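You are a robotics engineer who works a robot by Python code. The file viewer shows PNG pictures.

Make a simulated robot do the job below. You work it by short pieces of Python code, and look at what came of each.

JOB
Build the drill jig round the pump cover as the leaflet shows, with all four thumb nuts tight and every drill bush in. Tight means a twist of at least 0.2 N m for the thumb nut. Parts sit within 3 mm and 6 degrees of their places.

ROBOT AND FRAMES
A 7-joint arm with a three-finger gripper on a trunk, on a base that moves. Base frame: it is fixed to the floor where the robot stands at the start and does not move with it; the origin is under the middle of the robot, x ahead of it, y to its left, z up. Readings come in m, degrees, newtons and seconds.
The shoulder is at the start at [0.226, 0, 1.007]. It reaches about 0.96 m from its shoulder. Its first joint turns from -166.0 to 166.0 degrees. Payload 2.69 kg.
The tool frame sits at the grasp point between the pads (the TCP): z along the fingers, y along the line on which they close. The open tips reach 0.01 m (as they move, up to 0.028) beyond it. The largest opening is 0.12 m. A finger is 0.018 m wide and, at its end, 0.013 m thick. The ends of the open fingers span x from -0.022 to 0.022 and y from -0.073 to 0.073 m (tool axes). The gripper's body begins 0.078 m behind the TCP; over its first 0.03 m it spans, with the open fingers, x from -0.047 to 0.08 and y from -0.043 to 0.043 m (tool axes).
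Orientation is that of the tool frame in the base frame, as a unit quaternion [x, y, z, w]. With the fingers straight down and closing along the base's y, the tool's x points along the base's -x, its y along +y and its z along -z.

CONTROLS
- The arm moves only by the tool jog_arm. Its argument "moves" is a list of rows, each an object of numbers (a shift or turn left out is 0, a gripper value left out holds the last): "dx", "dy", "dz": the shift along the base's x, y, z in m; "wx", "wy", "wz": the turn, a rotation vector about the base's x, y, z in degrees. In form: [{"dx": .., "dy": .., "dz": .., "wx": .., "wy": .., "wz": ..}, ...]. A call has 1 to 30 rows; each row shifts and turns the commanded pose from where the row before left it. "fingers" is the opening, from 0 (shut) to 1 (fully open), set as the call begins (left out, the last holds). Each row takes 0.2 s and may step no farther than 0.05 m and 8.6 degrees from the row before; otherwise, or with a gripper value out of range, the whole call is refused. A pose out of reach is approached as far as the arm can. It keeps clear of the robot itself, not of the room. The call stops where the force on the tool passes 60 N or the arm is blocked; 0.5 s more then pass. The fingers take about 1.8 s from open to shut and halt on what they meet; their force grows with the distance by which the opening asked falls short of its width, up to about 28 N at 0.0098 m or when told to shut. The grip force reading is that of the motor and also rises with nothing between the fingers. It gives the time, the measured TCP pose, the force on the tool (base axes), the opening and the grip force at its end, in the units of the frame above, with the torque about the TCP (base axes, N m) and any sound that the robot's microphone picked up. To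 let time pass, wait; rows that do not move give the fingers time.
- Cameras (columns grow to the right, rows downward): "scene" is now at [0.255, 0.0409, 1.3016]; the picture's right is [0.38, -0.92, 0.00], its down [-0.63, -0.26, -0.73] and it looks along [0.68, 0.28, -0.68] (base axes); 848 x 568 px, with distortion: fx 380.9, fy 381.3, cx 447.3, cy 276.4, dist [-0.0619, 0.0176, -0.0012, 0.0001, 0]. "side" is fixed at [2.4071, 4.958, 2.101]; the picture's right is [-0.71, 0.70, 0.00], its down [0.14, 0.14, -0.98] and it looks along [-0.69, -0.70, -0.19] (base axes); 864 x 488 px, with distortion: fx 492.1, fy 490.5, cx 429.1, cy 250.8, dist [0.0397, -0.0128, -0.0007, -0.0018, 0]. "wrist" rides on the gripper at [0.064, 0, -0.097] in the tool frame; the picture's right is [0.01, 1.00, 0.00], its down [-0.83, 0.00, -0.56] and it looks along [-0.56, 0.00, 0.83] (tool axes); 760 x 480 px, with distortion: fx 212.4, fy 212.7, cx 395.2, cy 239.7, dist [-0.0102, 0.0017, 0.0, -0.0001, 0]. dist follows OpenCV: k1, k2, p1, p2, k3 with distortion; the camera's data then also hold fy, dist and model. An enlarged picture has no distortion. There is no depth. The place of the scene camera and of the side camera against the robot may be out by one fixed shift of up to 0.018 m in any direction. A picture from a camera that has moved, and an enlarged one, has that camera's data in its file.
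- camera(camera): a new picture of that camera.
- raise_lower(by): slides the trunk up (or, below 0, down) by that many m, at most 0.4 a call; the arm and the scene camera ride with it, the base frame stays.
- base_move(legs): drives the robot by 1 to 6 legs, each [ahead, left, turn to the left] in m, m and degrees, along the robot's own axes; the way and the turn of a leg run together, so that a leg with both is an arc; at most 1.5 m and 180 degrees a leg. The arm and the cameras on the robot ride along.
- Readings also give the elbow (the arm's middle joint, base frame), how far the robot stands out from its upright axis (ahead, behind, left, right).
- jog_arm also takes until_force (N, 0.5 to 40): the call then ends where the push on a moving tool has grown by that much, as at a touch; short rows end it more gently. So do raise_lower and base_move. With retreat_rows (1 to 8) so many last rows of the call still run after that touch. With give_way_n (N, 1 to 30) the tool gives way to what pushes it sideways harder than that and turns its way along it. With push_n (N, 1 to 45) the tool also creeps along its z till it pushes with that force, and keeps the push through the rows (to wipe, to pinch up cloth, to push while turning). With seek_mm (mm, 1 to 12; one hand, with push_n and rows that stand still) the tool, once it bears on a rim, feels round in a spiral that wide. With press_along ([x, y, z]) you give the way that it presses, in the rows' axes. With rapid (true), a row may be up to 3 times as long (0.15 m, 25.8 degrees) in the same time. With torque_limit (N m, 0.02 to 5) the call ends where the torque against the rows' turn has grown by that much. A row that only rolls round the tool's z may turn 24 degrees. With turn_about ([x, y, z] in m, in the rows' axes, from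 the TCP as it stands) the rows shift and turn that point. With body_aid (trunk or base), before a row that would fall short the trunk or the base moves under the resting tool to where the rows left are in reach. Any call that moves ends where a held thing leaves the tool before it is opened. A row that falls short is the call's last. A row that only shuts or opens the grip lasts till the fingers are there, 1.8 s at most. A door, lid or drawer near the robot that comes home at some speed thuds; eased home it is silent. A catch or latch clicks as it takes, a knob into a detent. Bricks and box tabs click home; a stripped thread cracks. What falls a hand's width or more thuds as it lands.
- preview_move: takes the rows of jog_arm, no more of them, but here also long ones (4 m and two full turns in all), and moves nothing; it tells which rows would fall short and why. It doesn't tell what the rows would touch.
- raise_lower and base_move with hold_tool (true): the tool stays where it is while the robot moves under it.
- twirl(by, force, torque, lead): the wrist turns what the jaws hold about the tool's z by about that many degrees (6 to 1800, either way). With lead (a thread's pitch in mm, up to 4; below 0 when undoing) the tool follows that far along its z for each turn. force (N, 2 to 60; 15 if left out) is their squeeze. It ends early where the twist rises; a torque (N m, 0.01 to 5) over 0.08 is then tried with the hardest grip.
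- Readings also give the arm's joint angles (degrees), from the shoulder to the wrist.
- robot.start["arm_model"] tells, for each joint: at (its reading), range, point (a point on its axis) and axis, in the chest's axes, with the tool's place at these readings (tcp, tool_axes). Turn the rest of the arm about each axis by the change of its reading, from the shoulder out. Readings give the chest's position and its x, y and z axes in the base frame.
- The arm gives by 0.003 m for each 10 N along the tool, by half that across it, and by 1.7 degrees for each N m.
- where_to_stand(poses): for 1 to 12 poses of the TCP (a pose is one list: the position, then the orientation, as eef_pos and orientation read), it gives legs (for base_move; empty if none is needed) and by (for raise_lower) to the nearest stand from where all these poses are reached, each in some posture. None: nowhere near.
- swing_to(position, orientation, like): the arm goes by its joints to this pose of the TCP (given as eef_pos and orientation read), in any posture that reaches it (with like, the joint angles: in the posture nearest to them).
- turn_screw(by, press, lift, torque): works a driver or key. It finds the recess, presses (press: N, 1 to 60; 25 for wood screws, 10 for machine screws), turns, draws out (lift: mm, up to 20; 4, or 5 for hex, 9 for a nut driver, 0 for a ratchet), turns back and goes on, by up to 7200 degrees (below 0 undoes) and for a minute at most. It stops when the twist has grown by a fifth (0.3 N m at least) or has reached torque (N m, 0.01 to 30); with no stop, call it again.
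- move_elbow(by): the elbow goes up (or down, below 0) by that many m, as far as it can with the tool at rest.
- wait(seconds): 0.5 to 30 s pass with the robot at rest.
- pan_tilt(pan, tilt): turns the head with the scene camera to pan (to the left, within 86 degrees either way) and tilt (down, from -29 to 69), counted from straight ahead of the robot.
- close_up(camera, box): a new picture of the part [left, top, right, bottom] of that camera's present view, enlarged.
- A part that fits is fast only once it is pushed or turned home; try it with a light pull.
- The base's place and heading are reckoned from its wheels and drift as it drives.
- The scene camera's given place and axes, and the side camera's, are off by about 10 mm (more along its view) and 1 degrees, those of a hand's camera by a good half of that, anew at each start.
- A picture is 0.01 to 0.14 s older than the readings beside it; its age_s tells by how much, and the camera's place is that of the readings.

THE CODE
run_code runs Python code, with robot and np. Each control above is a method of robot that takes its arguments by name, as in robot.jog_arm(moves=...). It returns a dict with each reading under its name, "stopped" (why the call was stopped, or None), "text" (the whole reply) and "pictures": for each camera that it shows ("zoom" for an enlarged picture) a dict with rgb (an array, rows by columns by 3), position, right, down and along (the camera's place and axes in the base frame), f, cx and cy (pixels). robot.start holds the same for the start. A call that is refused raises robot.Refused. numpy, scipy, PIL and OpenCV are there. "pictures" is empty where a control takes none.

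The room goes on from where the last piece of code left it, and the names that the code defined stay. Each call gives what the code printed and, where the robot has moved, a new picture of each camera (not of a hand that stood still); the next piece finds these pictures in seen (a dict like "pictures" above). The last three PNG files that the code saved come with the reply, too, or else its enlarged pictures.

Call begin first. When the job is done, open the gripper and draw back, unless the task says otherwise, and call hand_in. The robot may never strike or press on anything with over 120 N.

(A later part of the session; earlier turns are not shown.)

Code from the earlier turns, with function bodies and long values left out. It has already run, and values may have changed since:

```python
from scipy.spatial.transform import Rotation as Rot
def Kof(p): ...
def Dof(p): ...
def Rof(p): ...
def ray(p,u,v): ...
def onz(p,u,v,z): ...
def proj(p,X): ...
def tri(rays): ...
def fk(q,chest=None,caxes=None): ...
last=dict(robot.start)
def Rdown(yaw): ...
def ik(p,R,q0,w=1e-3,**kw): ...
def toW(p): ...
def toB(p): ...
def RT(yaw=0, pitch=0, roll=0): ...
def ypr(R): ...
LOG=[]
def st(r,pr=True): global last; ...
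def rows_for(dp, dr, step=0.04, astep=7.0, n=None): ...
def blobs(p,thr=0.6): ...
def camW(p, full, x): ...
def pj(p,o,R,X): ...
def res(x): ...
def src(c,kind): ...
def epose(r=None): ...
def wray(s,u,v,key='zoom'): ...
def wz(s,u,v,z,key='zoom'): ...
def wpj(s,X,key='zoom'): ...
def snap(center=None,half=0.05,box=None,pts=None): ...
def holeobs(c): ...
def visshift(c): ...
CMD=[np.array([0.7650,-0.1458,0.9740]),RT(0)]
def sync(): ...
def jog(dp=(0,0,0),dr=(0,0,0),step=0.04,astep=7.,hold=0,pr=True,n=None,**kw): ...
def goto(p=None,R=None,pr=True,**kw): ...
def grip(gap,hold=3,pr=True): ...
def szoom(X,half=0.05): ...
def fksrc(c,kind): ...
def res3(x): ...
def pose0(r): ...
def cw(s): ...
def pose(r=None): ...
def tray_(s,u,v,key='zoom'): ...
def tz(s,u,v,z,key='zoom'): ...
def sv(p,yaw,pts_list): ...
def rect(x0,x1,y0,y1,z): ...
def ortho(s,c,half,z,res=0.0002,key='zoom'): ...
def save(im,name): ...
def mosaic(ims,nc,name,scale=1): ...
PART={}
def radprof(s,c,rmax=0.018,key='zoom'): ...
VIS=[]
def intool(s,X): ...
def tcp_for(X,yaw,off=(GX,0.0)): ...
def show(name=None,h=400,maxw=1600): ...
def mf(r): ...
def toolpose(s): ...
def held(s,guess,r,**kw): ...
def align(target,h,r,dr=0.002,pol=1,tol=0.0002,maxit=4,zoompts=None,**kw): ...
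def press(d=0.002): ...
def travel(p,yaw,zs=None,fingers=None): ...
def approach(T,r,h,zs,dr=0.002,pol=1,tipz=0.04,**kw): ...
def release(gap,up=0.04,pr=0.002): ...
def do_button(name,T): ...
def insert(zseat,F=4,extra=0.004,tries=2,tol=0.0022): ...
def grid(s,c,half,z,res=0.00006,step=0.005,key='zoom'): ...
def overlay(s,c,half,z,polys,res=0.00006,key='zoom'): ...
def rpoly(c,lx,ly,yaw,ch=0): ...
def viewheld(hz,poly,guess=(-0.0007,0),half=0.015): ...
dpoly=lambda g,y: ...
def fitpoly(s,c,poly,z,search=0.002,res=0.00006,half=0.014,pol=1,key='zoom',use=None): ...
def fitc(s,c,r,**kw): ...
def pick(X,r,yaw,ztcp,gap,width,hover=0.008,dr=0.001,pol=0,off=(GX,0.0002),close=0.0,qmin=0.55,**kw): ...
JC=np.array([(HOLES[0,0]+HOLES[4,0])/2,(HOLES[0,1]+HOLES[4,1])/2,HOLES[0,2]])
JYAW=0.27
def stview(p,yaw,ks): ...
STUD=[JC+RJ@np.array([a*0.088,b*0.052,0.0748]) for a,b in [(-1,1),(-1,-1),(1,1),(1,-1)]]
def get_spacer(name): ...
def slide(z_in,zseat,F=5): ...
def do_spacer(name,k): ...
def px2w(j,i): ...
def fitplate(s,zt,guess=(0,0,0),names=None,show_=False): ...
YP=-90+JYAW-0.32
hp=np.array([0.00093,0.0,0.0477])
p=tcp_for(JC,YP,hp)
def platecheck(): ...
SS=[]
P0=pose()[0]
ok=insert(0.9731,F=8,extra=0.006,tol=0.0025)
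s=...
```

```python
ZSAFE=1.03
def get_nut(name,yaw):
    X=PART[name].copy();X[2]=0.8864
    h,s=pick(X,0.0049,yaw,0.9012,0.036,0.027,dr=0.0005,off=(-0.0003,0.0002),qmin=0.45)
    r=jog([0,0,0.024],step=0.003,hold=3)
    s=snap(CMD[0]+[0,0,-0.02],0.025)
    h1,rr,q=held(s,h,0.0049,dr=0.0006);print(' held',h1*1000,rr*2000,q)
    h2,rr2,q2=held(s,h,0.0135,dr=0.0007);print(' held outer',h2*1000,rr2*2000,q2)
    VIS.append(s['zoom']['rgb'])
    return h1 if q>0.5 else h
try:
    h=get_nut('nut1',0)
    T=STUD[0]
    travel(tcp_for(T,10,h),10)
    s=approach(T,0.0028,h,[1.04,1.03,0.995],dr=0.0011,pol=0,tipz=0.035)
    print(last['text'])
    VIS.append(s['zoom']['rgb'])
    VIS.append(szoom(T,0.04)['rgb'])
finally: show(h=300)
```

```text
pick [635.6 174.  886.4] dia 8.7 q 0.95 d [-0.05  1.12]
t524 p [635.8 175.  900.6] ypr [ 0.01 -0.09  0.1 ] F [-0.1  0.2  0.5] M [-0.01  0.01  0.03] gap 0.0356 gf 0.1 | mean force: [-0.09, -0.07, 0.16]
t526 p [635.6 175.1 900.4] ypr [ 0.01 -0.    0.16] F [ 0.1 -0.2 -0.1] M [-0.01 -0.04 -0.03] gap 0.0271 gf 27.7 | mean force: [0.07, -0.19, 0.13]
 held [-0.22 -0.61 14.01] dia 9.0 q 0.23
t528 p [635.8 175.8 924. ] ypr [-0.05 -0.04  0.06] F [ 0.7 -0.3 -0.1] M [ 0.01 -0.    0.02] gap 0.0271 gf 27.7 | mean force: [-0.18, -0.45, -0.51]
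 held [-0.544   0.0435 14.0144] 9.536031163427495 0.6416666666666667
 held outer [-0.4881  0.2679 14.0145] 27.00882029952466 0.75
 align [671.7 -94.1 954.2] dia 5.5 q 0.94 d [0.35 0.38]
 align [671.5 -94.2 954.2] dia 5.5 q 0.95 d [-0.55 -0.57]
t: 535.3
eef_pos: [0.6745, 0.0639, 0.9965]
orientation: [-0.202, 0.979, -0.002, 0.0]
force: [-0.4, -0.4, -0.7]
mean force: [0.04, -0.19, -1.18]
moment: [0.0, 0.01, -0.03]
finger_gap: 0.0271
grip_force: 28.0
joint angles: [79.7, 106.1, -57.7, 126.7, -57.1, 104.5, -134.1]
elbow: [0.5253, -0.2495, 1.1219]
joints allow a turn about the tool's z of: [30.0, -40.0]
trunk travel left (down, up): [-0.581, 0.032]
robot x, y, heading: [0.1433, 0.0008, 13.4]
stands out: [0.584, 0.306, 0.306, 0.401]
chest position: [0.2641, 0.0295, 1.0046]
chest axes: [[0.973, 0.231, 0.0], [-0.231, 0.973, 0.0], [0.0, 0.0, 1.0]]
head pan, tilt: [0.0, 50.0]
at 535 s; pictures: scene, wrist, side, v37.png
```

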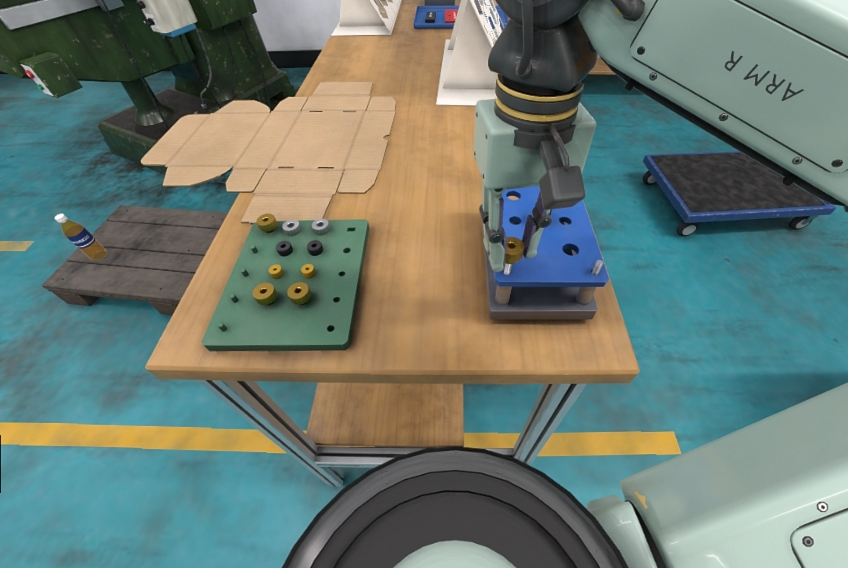

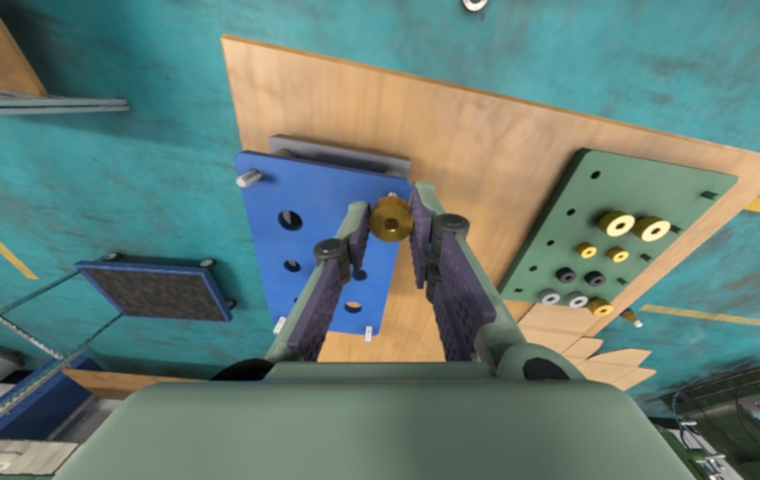

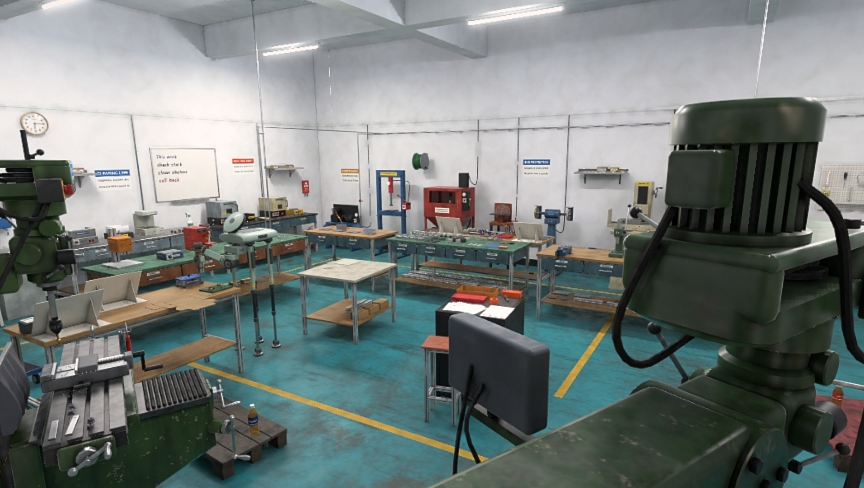

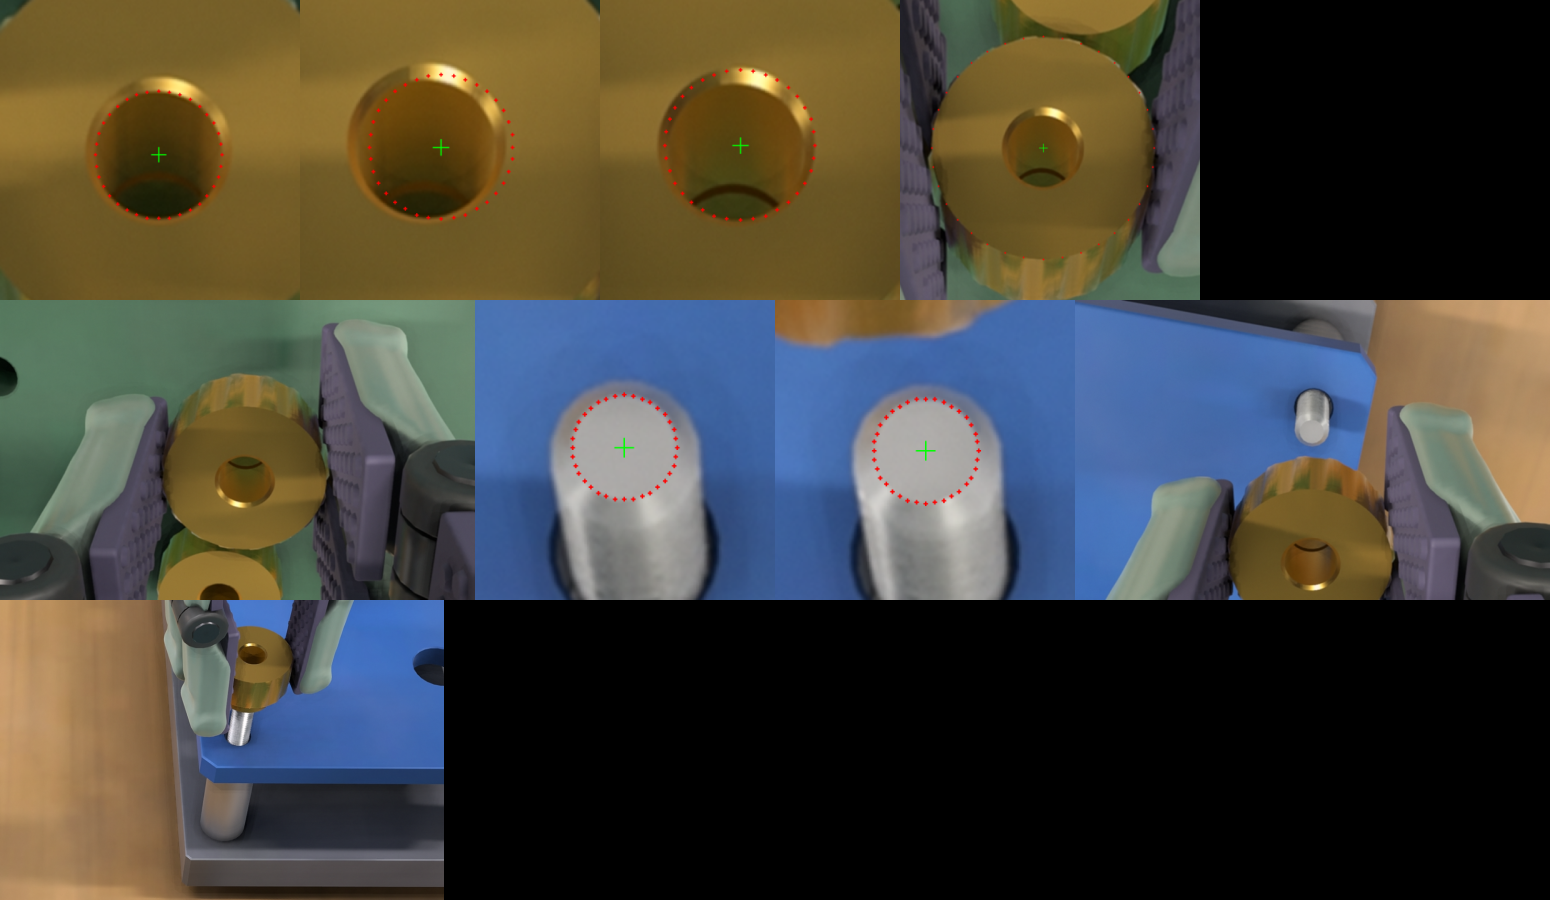

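```python
r=jog([0,0,-0.024],step=0.001,until_force=4)
r=st(robot.wait(seconds=0.5))
print(robot.preview_move(moves=[{'wz':-20.}]*15)['text'])
s=snap(CMD[0]+[0,0,-0.02],0.025);VIS.append(s['zoom']['rgb'])
VIS.append(szoom(T,0.04)['rgb']);show()
```

```text
t540 p [671.2 -94.6 976.3] ypr [ 9.95  0.08 -0.2 ] F [0.  0.2 0.7] M [ 0.01 -0.01 -0.01] gap 0.0271 gf 27.7 | stopped in row 21: the force on the tool changed by as much as was asked; the commanded pose now lies on the row's line, as far along as the tool got
t541 p [671.2 -94.5 976.4] ypr [10.03 -0.07 -0.31] F [ 2.5 -0.5 -0.4] M [ 0.06 -0.06  0.04] gap 0.0271 gf 28.1 | mean force: [2.38, 0.2, 0.04]
every row is in reach
at 541 s; pictures: scene, wrist, side, v38.png
```

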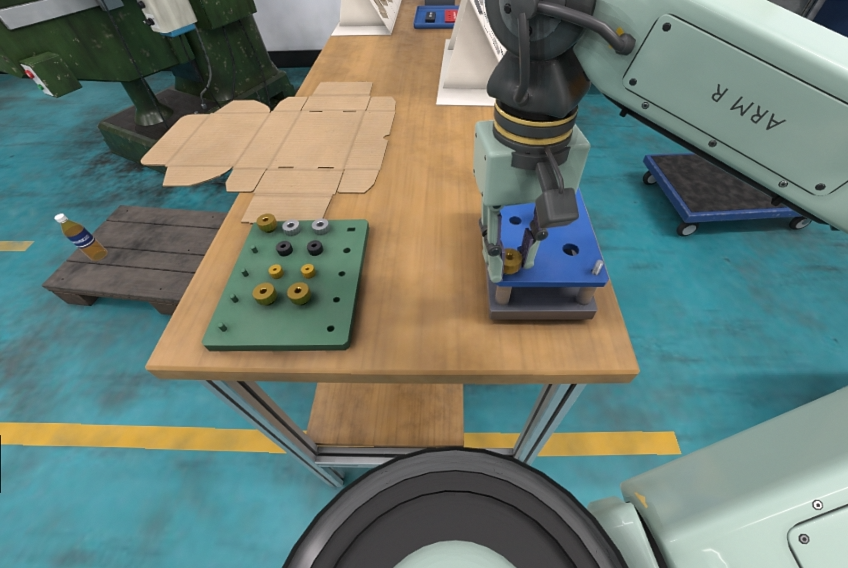

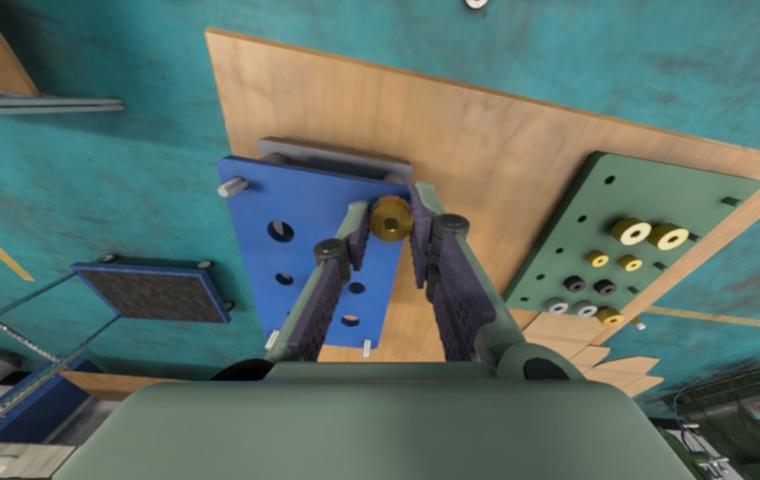

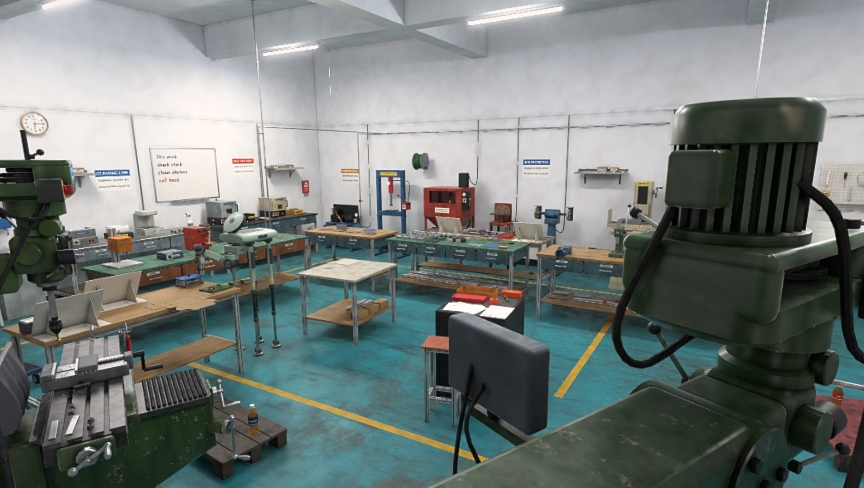

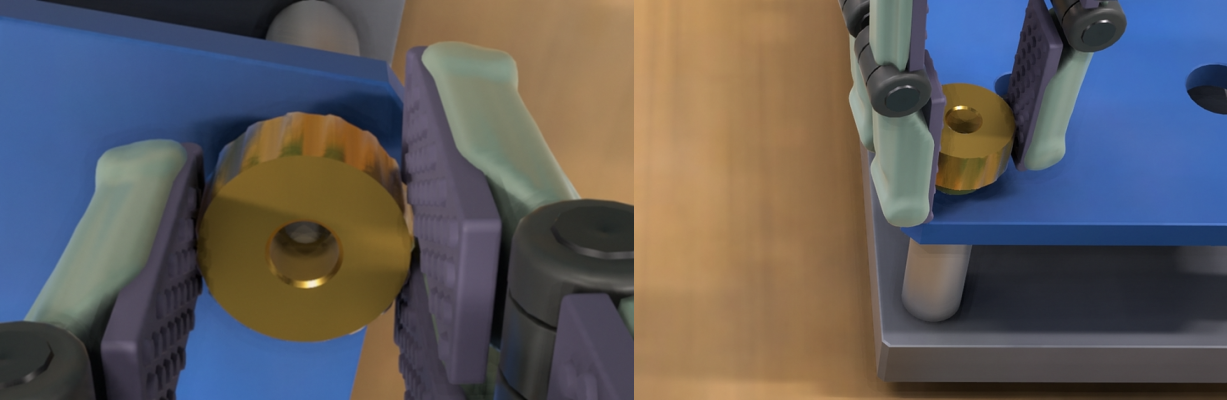

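```python
jog([0.0004,0,-0.001],hold=3)
r=jog(dr=[0,0,-240],n=20,push_n=4,torque_limit=0.15);print(r['text'])
r=st(robot.wait(seconds=0.5))
```

```text
t542 p [671.5 -94.7 977.1] ypr [ 9.95  0.02 -0.25] F [1.2 0.5 4. ] M [ 0.02 -0.01 -0.04] gap 0.0271 gf 27.8 | mean force: [1.04, -0.03, 3.25]
t544 p [671.5 -94.4 976.4] ypr [-31.     0.02  -0.18] F [-0.6  0.2 -0.4] M [ 0.   -0.04 -0.04] gap 0.0271 gf 27.9 | the upper arm leant on something, up to 90 N / hardest press of base, trunk or arm so far: 90 N / stops so far: 1 / stopped in row 6: the arm was blocked (upper arm on the robot's body); the commanded pose is now the measured one
t: 543.9
eef_pos: [0.6745, 0.0639, 0.9747]
orientation: [0.152, 0.988, -0.002, -0.002]
force: [-0.6, 0.1, -0.4]
moment: [0.01, -0.04, -0.04]
finger_gap: 0.0271
grip_force: 27.9
joint angles: [85.0, 113.5, -62.6, 128.3, -54.8, 95.0, -98.4]
elbow: [0.492, -0.2449, 1.16]
joints allow a turn about the tool's z of: [0.0, -80.0]
the upper arm leant on something, up to 90 N
trunk travel left (down, up): [-0.58, 0.033]
robot x, y, heading: [0.1433, 0.0008, 13.4]
stands out: [0.585, 0.306, 0.306, 0.396]
chest position: [0.2648, 0.0311, 1.0024]
chest axes: [[0.9729, 0.2311, -0.0001], [-0.2311, 0.9729, 0.0002], [0.0001, -0.0001, 1.0]]
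head pan, tilt: [0.0, 50.0]
hardest press of base, trunk or arm so far: 90 N
stops so far: 1
stopped in row 6: the arm was blocked (upper arm on the robot's body); the commanded pose is now the measured one
t544 p [671.4 -94.7 976.1] ypr [-30.41   0.07  -0.23] F [-0.2  0.1 -1.1] M [ 0.01 -0.   -0.04] gap 0.0271 gf 28.3 | mean force: [0.28, -0.57, -0.22] / hardest press of base, trunk or arm so far: 90 N / stops so far: 1
at 544 s; hardest press of base, trunk or arm so far: 90 N; pictures: scene, wrist, side
```

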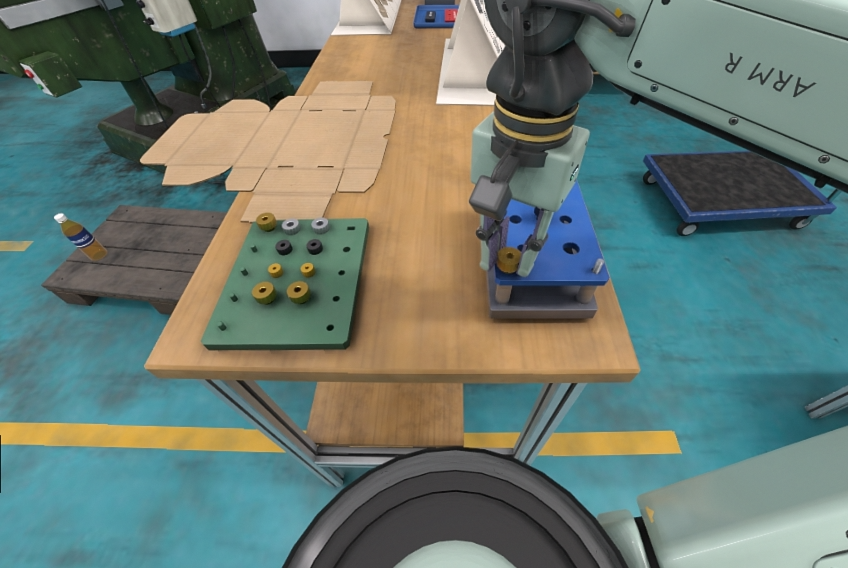

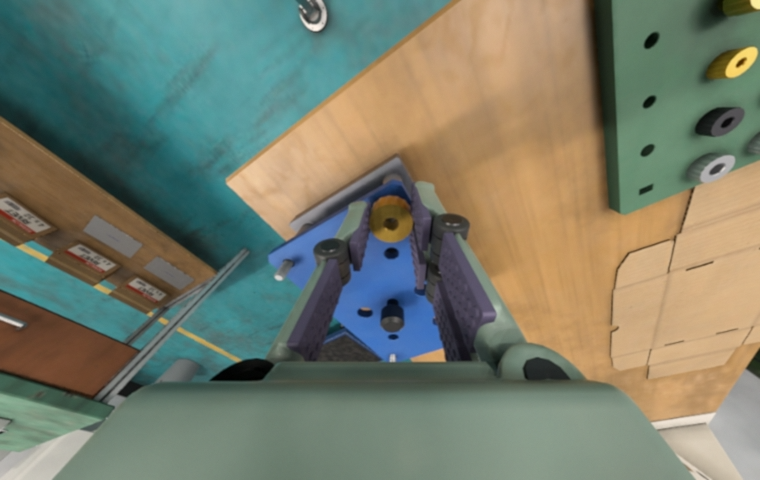

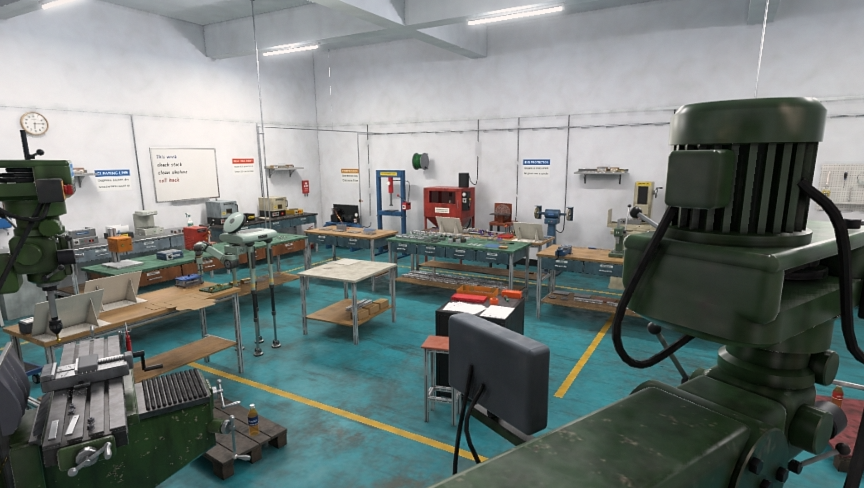

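```python
def st(r,pr=True):
    global last
    if 'eef_pos' in r:
        last=r; LOG.append({k:v for k,v in r.items() if k!='pictures'})
    skip=('t','eef_pos','orientation','force','moment','finger_gap','grip_force','joint angles','elbow','trunk travel left (down, up)','robot x, y, heading','stands out','chest position','chest axes','head pan, tilt',"joints allow a turn about the tool's z of",'stops so far')
    extra=[l for l in r['text'].split('\n') if l.split(':')[0] not in skip and l!='hardest press of base, trunk or arm so far: 90 N']
    odd=[l for l in extra if not l.startswith('mean force') and 'as much as was asked' not in l]
    if pr or odd:
        p,R=pose(r)
        print('t%.0f'%r['t'],'p',(p*1000).round(1),'ypr',ypr(R).round(2),'F',toW(r['force']).round(1),'M',toW(r['moment']).round(2),'gap',r['finger_gap'],'gf',r['grip_force'],'|',' / '.join(extra))
    return r
def arm(): print('  q',last['joint angles'],'elbow',last['elbow'],'turn',last.get("joints allow a turn about the tool's z of"),'trunk',last['trunk travel left (down, up)'])
grip(0.04,hold=3);arm()
r=st(robot.move_elbow(by=-0.05));arm()
sync()
print(robot.preview_move(moves=rows_for([0,0,0.04],[0,0,0],step=0.01))['text'])
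jog([0,0,0.04],step=0.01,hold=2);arm()
```

```text
t546 p [671.4 -94.7 976.1] ypr [-30.41   0.07  -0.23] F [-0.2  0.3 -0.8] M [-0.01  0.    0.01] gap 0.0399 gf 0.1 | mean force: [-0.1, -0.01, 0.03]
  q [84.9, 113.3, -62.6, 128.3, -54.9, 95.2, -98.9] elbow [0.4941, -0.2444, 1.16] turn [0.0, -80.0] trunk [-0.58, 0.033]
t546 p [670.8 -93.9 976.2] ypr [-30.26   0.11  -0.07] F [-0.3 -0.2  0. ] M [0.02 0.04 0.  ] gap 0.0399 gf 0.1 | 
  q [80.0, 104.8, -59.4, 128.4, -58.6, 103.2, -93.6] elbow [0.5262, -0.2515, 1.1137] turn None trunk [-0.58, 0.033]
every row is in reach
t548 p [ 671.   -93.6 1016.6] ypr [-30.33   0.1   -0.2 ] F [-0.4 -0.8  0. ] M [-0.02  0.01  0.  ] gap 0.0399 gf 0.0 | mean force: [-0.02, 0.06, 0.57]
  q [79.1, 107.7, -55.3, 123.9, -54.6, 106.5, -94.1] elbow [0.5285, -0.2393, 1.1314] turn [20.0, -80.0] trunk [-0.58, 0.033]
at 548 s; hardest press of base, trunk or arm so far: 90 N; pictures: scene, wrist, side
```

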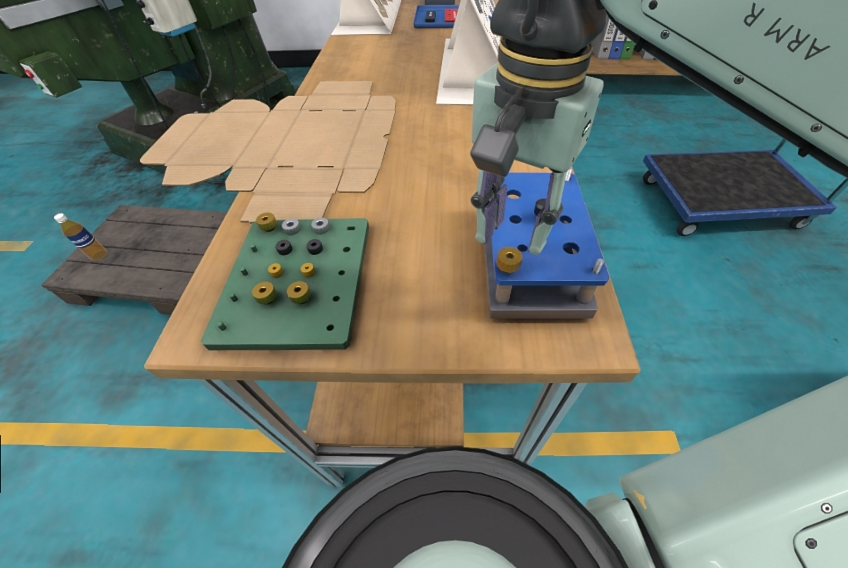

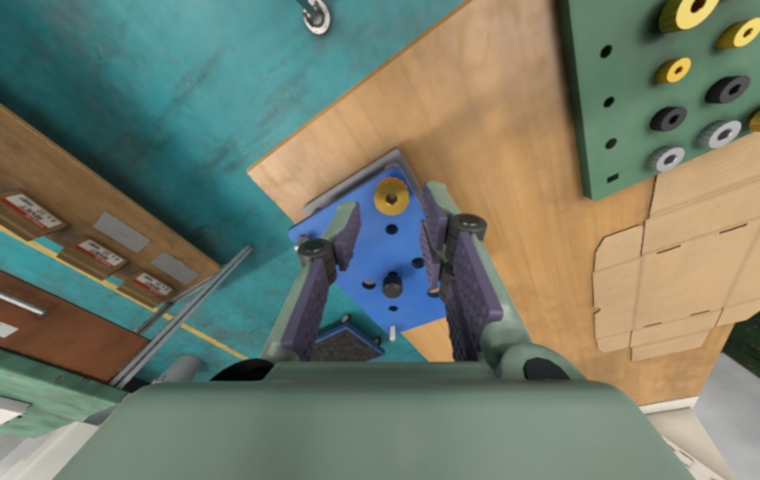

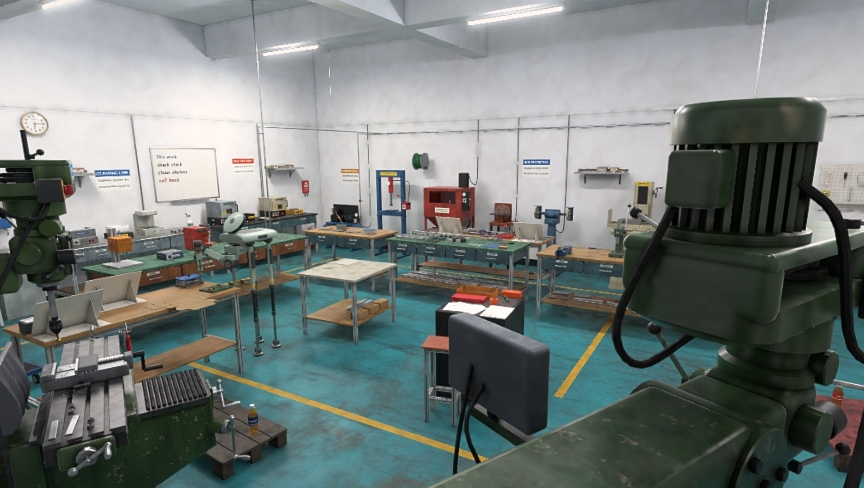

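```python
jog([0,0,0.025],step=0.01,hold=1)
r=robot.base_move(legs=[[-0.07,0,0],[0,0,-25]]);print(r['text'])
r=robot.pan_tilt(pan=27,tilt=45)
r=robot.wait(seconds=1.0);last=r
CH=list(r['chest position']);CH[2]=1.0071
ca=np.array(r['chest axes']);HEAD=np.degrees(np.arctan2(ca[0,1],ca[0,0]));CA=Rot.from_euler('z',HEAD,degrees=True).as_matrix().T
st(r);print(epose()[0]*1000,HEAD);arm();sync()
```

```text
t549 p [ 670.9  -93.4 1041.3] ypr [-30.37   0.08  -0.14] F [ 0.3 -1.6  0.5] M [-0.02  0.01 -0.01] gap 0.0399 gf 0.0 | 
t: 551.1
eef_pos: [0.5853, -0.1791, 1.0423]
orientation: [0.357, 0.934, -0.002, -0.001]
force: [0.2, 0.4, -0.2]
moment: [0.01, -0.01, 0.0]
finger_gap: 0.0399
grip_force: 0.1
joint angles: [78.5, 109.4, -53.0, 120.9, -52.5, 108.6, -94.4]
elbow: [0.3253, -0.3923, 1.1449]
trunk travel left (down, up): [-0.58, 0.033]
robot x, y, heading: [0.0756, -0.0142, -11.6]
stands out: [0.584, 0.306, 0.306, 0.392]
chest position: [0.1976, -0.0397, 1.0034]
chest axes: [[0.9804, -0.1971, 0.0], [0.1971, 0.9804, -0.0001], [0.0, 0.0001, 1.0]]
head pan, tilt: [0.0, 50.0]
hardest press of base, trunk or arm so far: 90 N
stops so far: 1
t553 p [ 526.8 -311.2 1041.8] ypr [-55.13   0.08  -0.14] F [ 0.2 -0.7 -0.7] M [ 0.02 -0.    0.02] gap 0.0399 gf 0.0 | mean force: [-0.01, 0.04, 0.05]
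[ 527.6465 -310.3294 1042.3   ] -11.3964530692057
  q [78.5, 109.4, -53.0, 120.9, -52.5, 108.6, -94.4] elbow [0.3255, -0.3921, 1.143] turn None trunk [-0.58, 0.033]
at 553 s; hardest press of base, trunk or arm so far: 90 N; pictures: scene, wrist, side
```

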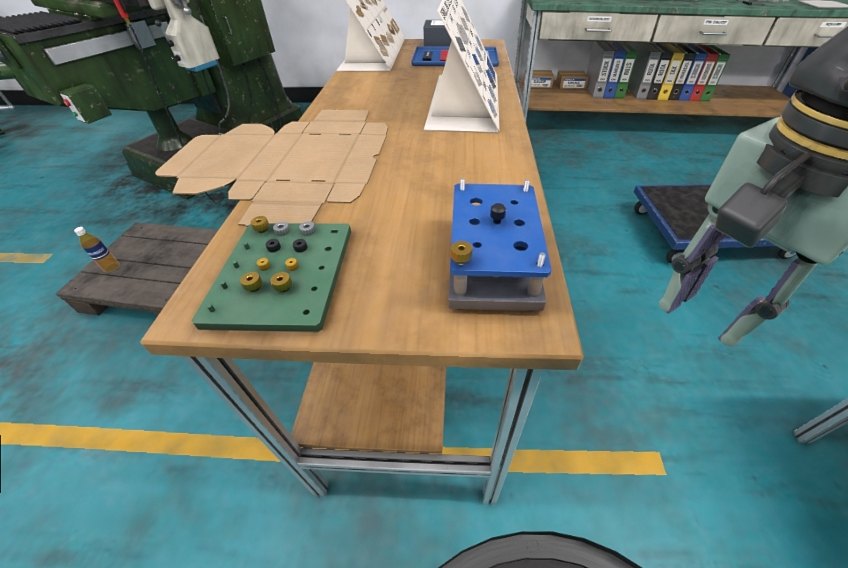

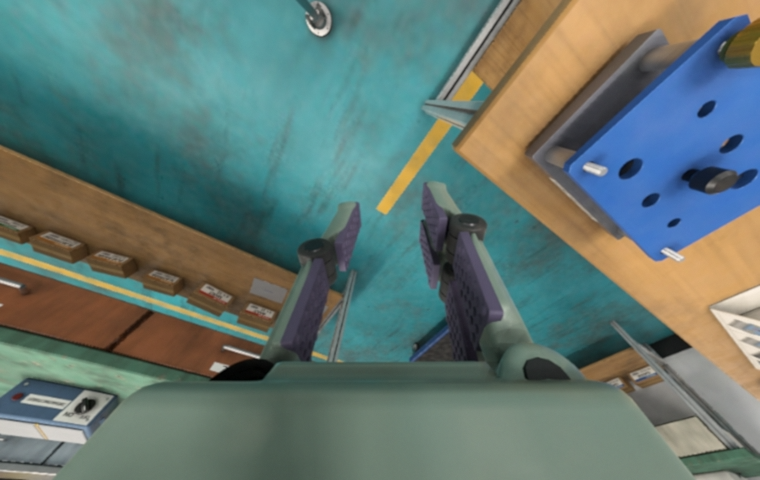

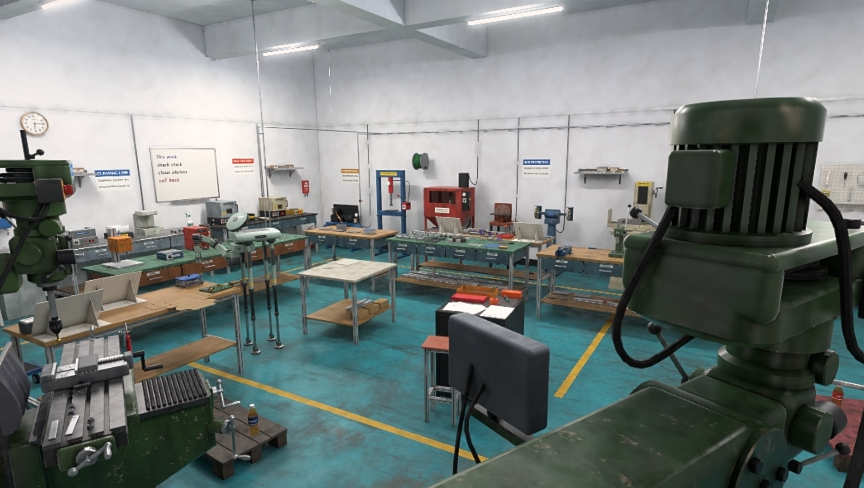

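```python
goto([0.76,-0.146,1.04],RT(-90),fingers=0.8,step=0.03);arm()
goto([0.76,-0.146,1.015],hold=3);arm()
s=snap(box=[190,70,590,322]);RG=[s]
VIS.append(grid(s,JC,(0.11,0.075),0.9353,res=0.0003,step=0.01));show(h=733)
```

```text
t556 p [ 761.  -146.4 1039.1] ypr [-90.06  -0.13  -0.19] F [ 0.1 -0.3  0.2] M [-0.01 -0.08 -0.01] gap 0.0955 gf 0.0 | 
  q [28.8, 116.8, -74.7, 90.1, -62.3, 103.8, -46.4] elbow [0.556, -0.2381, 1.176] turn [220.0, -130.0] trunk [-0.58, 0.033]
t557 p [ 760.3 -145.8 1014.2] ypr [-89.9   -0.06   0.14] F [ 0.3 -0.6  0.9] M [-0.01  0.    0.  ] gap 0.0955 gf 0.0 | mean force: [0.24, 0.21, -0.43]
  q [29.7, 115.0, -75.8, 93.4, -63.8, 101.3, -45.4] elbow [0.5627, -0.2473, 1.1641] turn [220.0, -130.0] trunk [-0.58, 0.033]
at 557 s; hardest press of base, trunk or arm so far: 90 N; pictures: scene, wrist, side, v39.png
```

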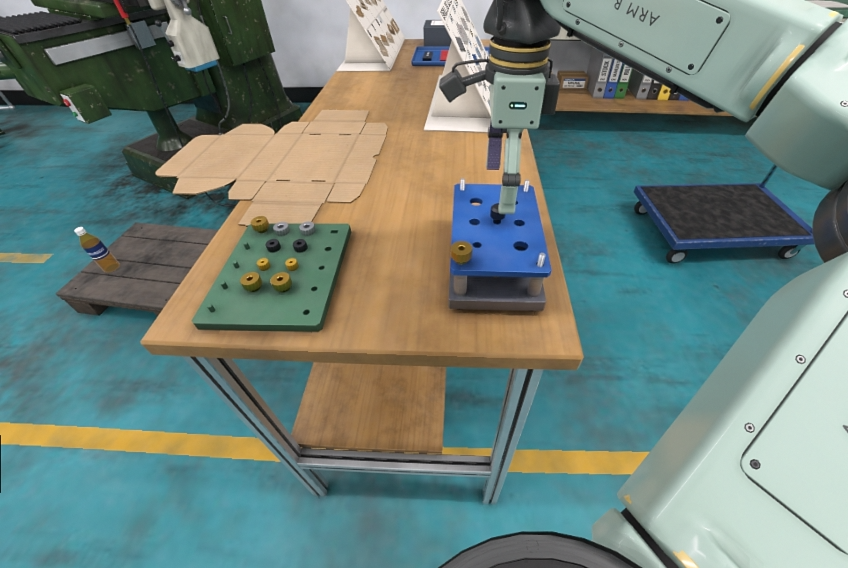

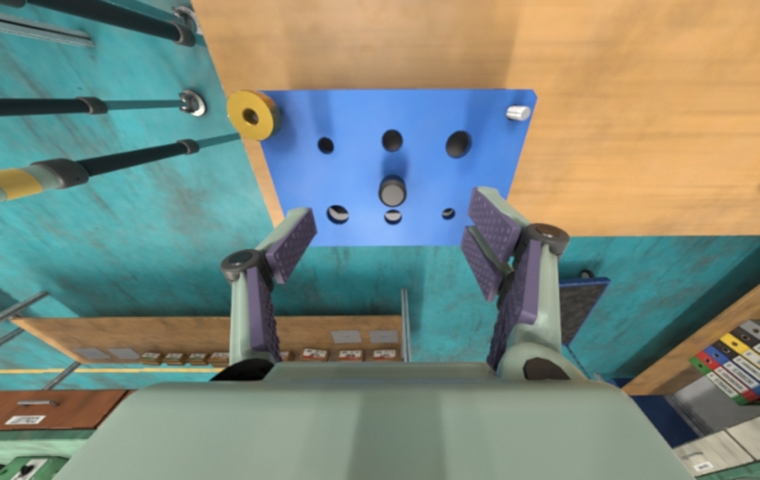

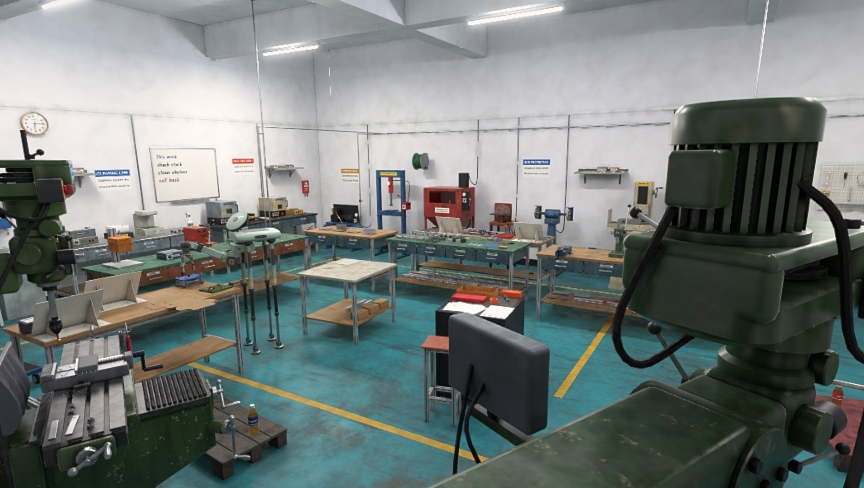

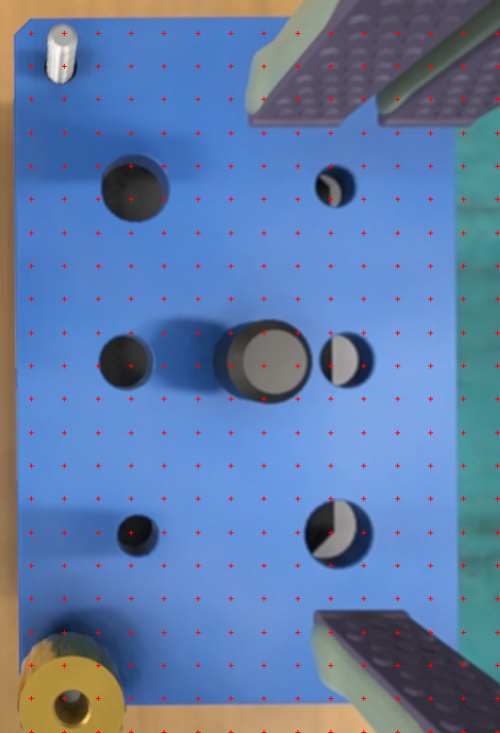

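```python
BN=['S_near','M_l','L_far','L_near','S_far','M_r']
x=fitplate(s,0.9353,(0.7614,-0.1416,0.4),BN)
# rigid correction of the chest pose
dyaw=0.22-x[3];Rz_=Rot.from_euler('z',dyaw,degrees=True).as_matrix()
want=np.array([JC[0],JC[1]+0.0001,0.93535])
chW=toW(CH);new=want+Rz_@(chW-x[:3]);new[2]=chW[2]
print('dz',(want[2]-x[2])*1000,'dyaw',dyaw)
CH=list(toB(new));HEAD+=dyaw;CA=Rot.from_euler('z',HEAD,degrees=True).as_matrix().T
x=fitplate(s,0.9353,(JC[0],JC[1],0.27),BN)
sync()
T=STUD[0]
NT=np.array([T[0],T[1],0.9617])
travel(tcp_for(NT,0,(-0.0003,0.0002)),0,zs=1.015,fingers=0.04)
goto([CMD[0][0],CMD[0][1],0.998],hold=3);arm()
s=snap(NT,0.025);c,rr,q=fitc(s,NT,0.0135,dr=0.0012);print(c*1000,rr*2000,q,intool(s,c)*1000)
VIS.append(s['zoom']['rgb']);VIS.append(szoom(NT+[0,0,-0.02],0.03)['rgb']);show()
```

```text
plate [ 761.35 -141.53  936.02] [ 0.51 -0.01 -0.16] n 6 rms 0.11
dz -0.6658556190539677 dyaw -0.2863026569903906
 plate [ 759.74 -145.63  936.04] [ 0.19 -0.02 -0.19] n 6 rms 0.14
t561 p [671.9 -94.5 998.8] ypr [-0.2  -0.23 -0.24] F [-0.2  0.  -0.9] M [0.   0.   0.03] gap 0.0399 gf 0.2 | mean force: [-0.06, 0.04, -0.39]
  q [30.1, 107.5, -65.1, 111.7, -64.0, 105.3, -115.9] elbow [0.571, -0.2621, 1.1252] turn [290.0, -60.0] trunk [-0.58, 0.033]
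[671.3564 -94.5243 961.7   ] 26.962031678273274 0.9 [ 0.6705  0.0833 37.1017]
at 561 s; hardest press of base, trunk or arm so far: 90 N; pictures: scene, wrist, side, v40.png
```

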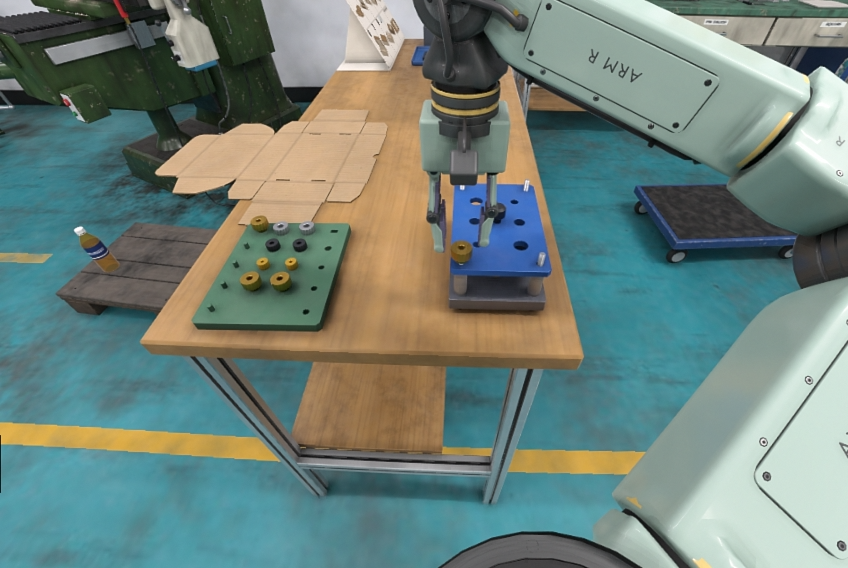

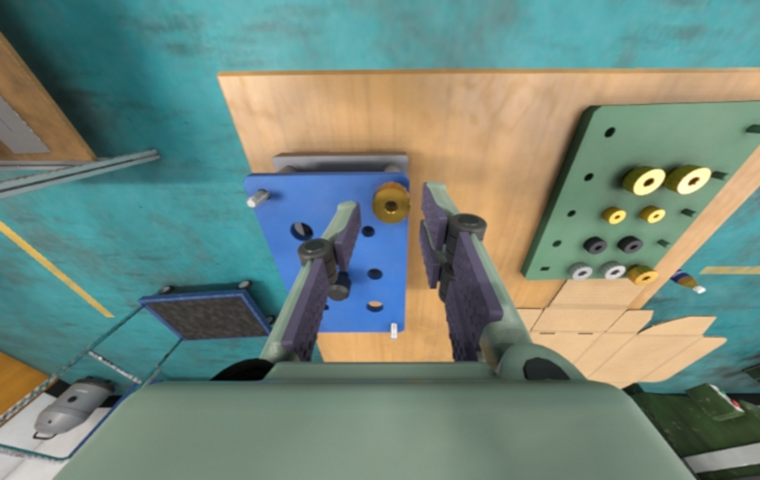

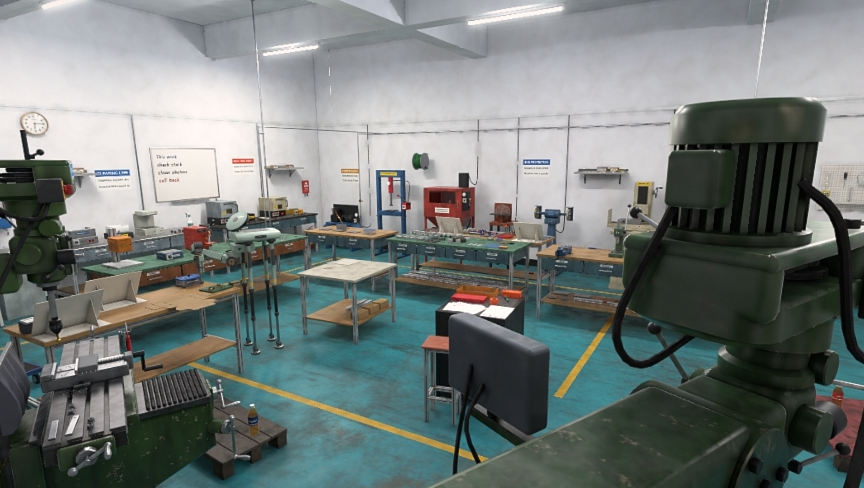

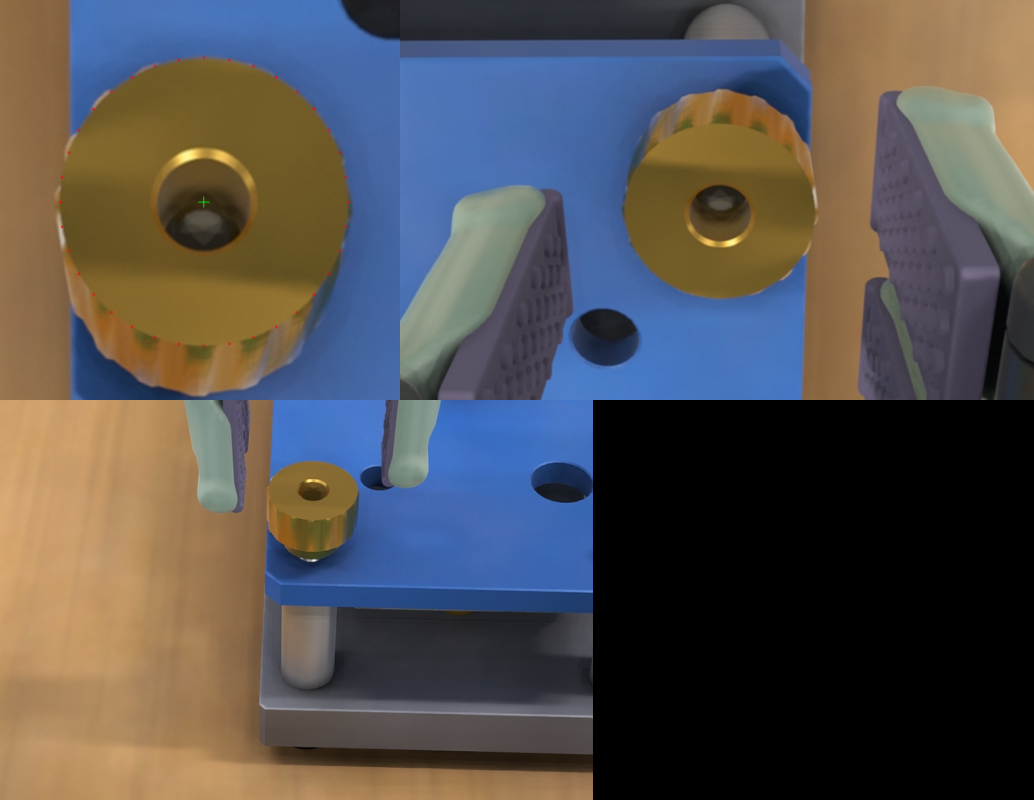

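```python
P,Rt=toolpose(s);d=c-(P+Rt@np.array([-0.0003,0.0002,0.03]));d[2]=0.9765-P[2]
r=jog(d,step=0.004,until_force=5,hold=2);assert not r['stopped']
r=grip(0,hold=5)
r=jog([0,0,-0.0013],hold=4)
print(robot.preview_move(moves=[{'wz':-12.}]*20)['text'])
r=jog([0,0,-0.0008],[0,0,-240],n=20,torque_limit=0.15,hold=3);arm()
r=jog([0,0,0.003],step=0.001,hold=4)
r=jog([0,0,-0.0017],step=0.001,hold=4)
```

```text
t562 p [672.1 -95.3 977. ] ypr [-0.25 -0.17 -0.11] F [-0.1  0.5 -0.3] M [ 0.02 -0.   -0.02] gap 0.0399 gf 0.2 | mean force: [-0.02, -0.57, -0.27]
t564 p [672.3 -95.  977. ] ypr [-0.35 -0.22 -0.02] F [ 0.9  2.4 -0.2] M [ 0.06 -0.01 -0.03] gap 0.027 gf 27.7 | mean force: [-0.14, 1.64, 0.12]
t566 p [672.2 -94.3 977. ] ypr [-0.25 -0.22 -0.02] F [0.2 0.1 3.9] M [ 0.01 -0.03 -0.01] gap 0.027 gf 28.2 | mean force: [0.32, 0.48, 4.7]
every row is in reach
t570 p [671.  -93.9 975.4] ypr [120.26  -0.12   0.13] F [-2.3  4.   2.1] M [0.18 0.02 0.01] gap 0.027 gf 28.4 | mean force: [-3.14, 2.98, 1.94]
  q [33.6, 113.4, -71.5, 113.9, -60.9, 96.1, 120.4] elbow [0.5496, -0.2664, 1.1566] turn [50.0, -300.0] trunk [-0.58, 0.033]
t572 p [670.7 -93.4 976. ] ypr [120.21  -0.2    0.09] F [-3.2  4.1 -4.6] M [ 0.18 -0.06  0.03] gap 0.027 gf 27.5 | mean force: [-3.77, 2.6, -4.83]
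t573 p [670.8 -93.8 975.7] ypr [120.19  -0.14  -0.01] F [-0.2  3.2 -0.3] M [ 0.15 -0.07  0.02] gap 0.027 gf 27.9 | mean force: [-0.91, 3.07, 0.02]
at 573 s; hardest press of base, trunk or arm so far: 90 N; pictures: scene, wrist, side
```

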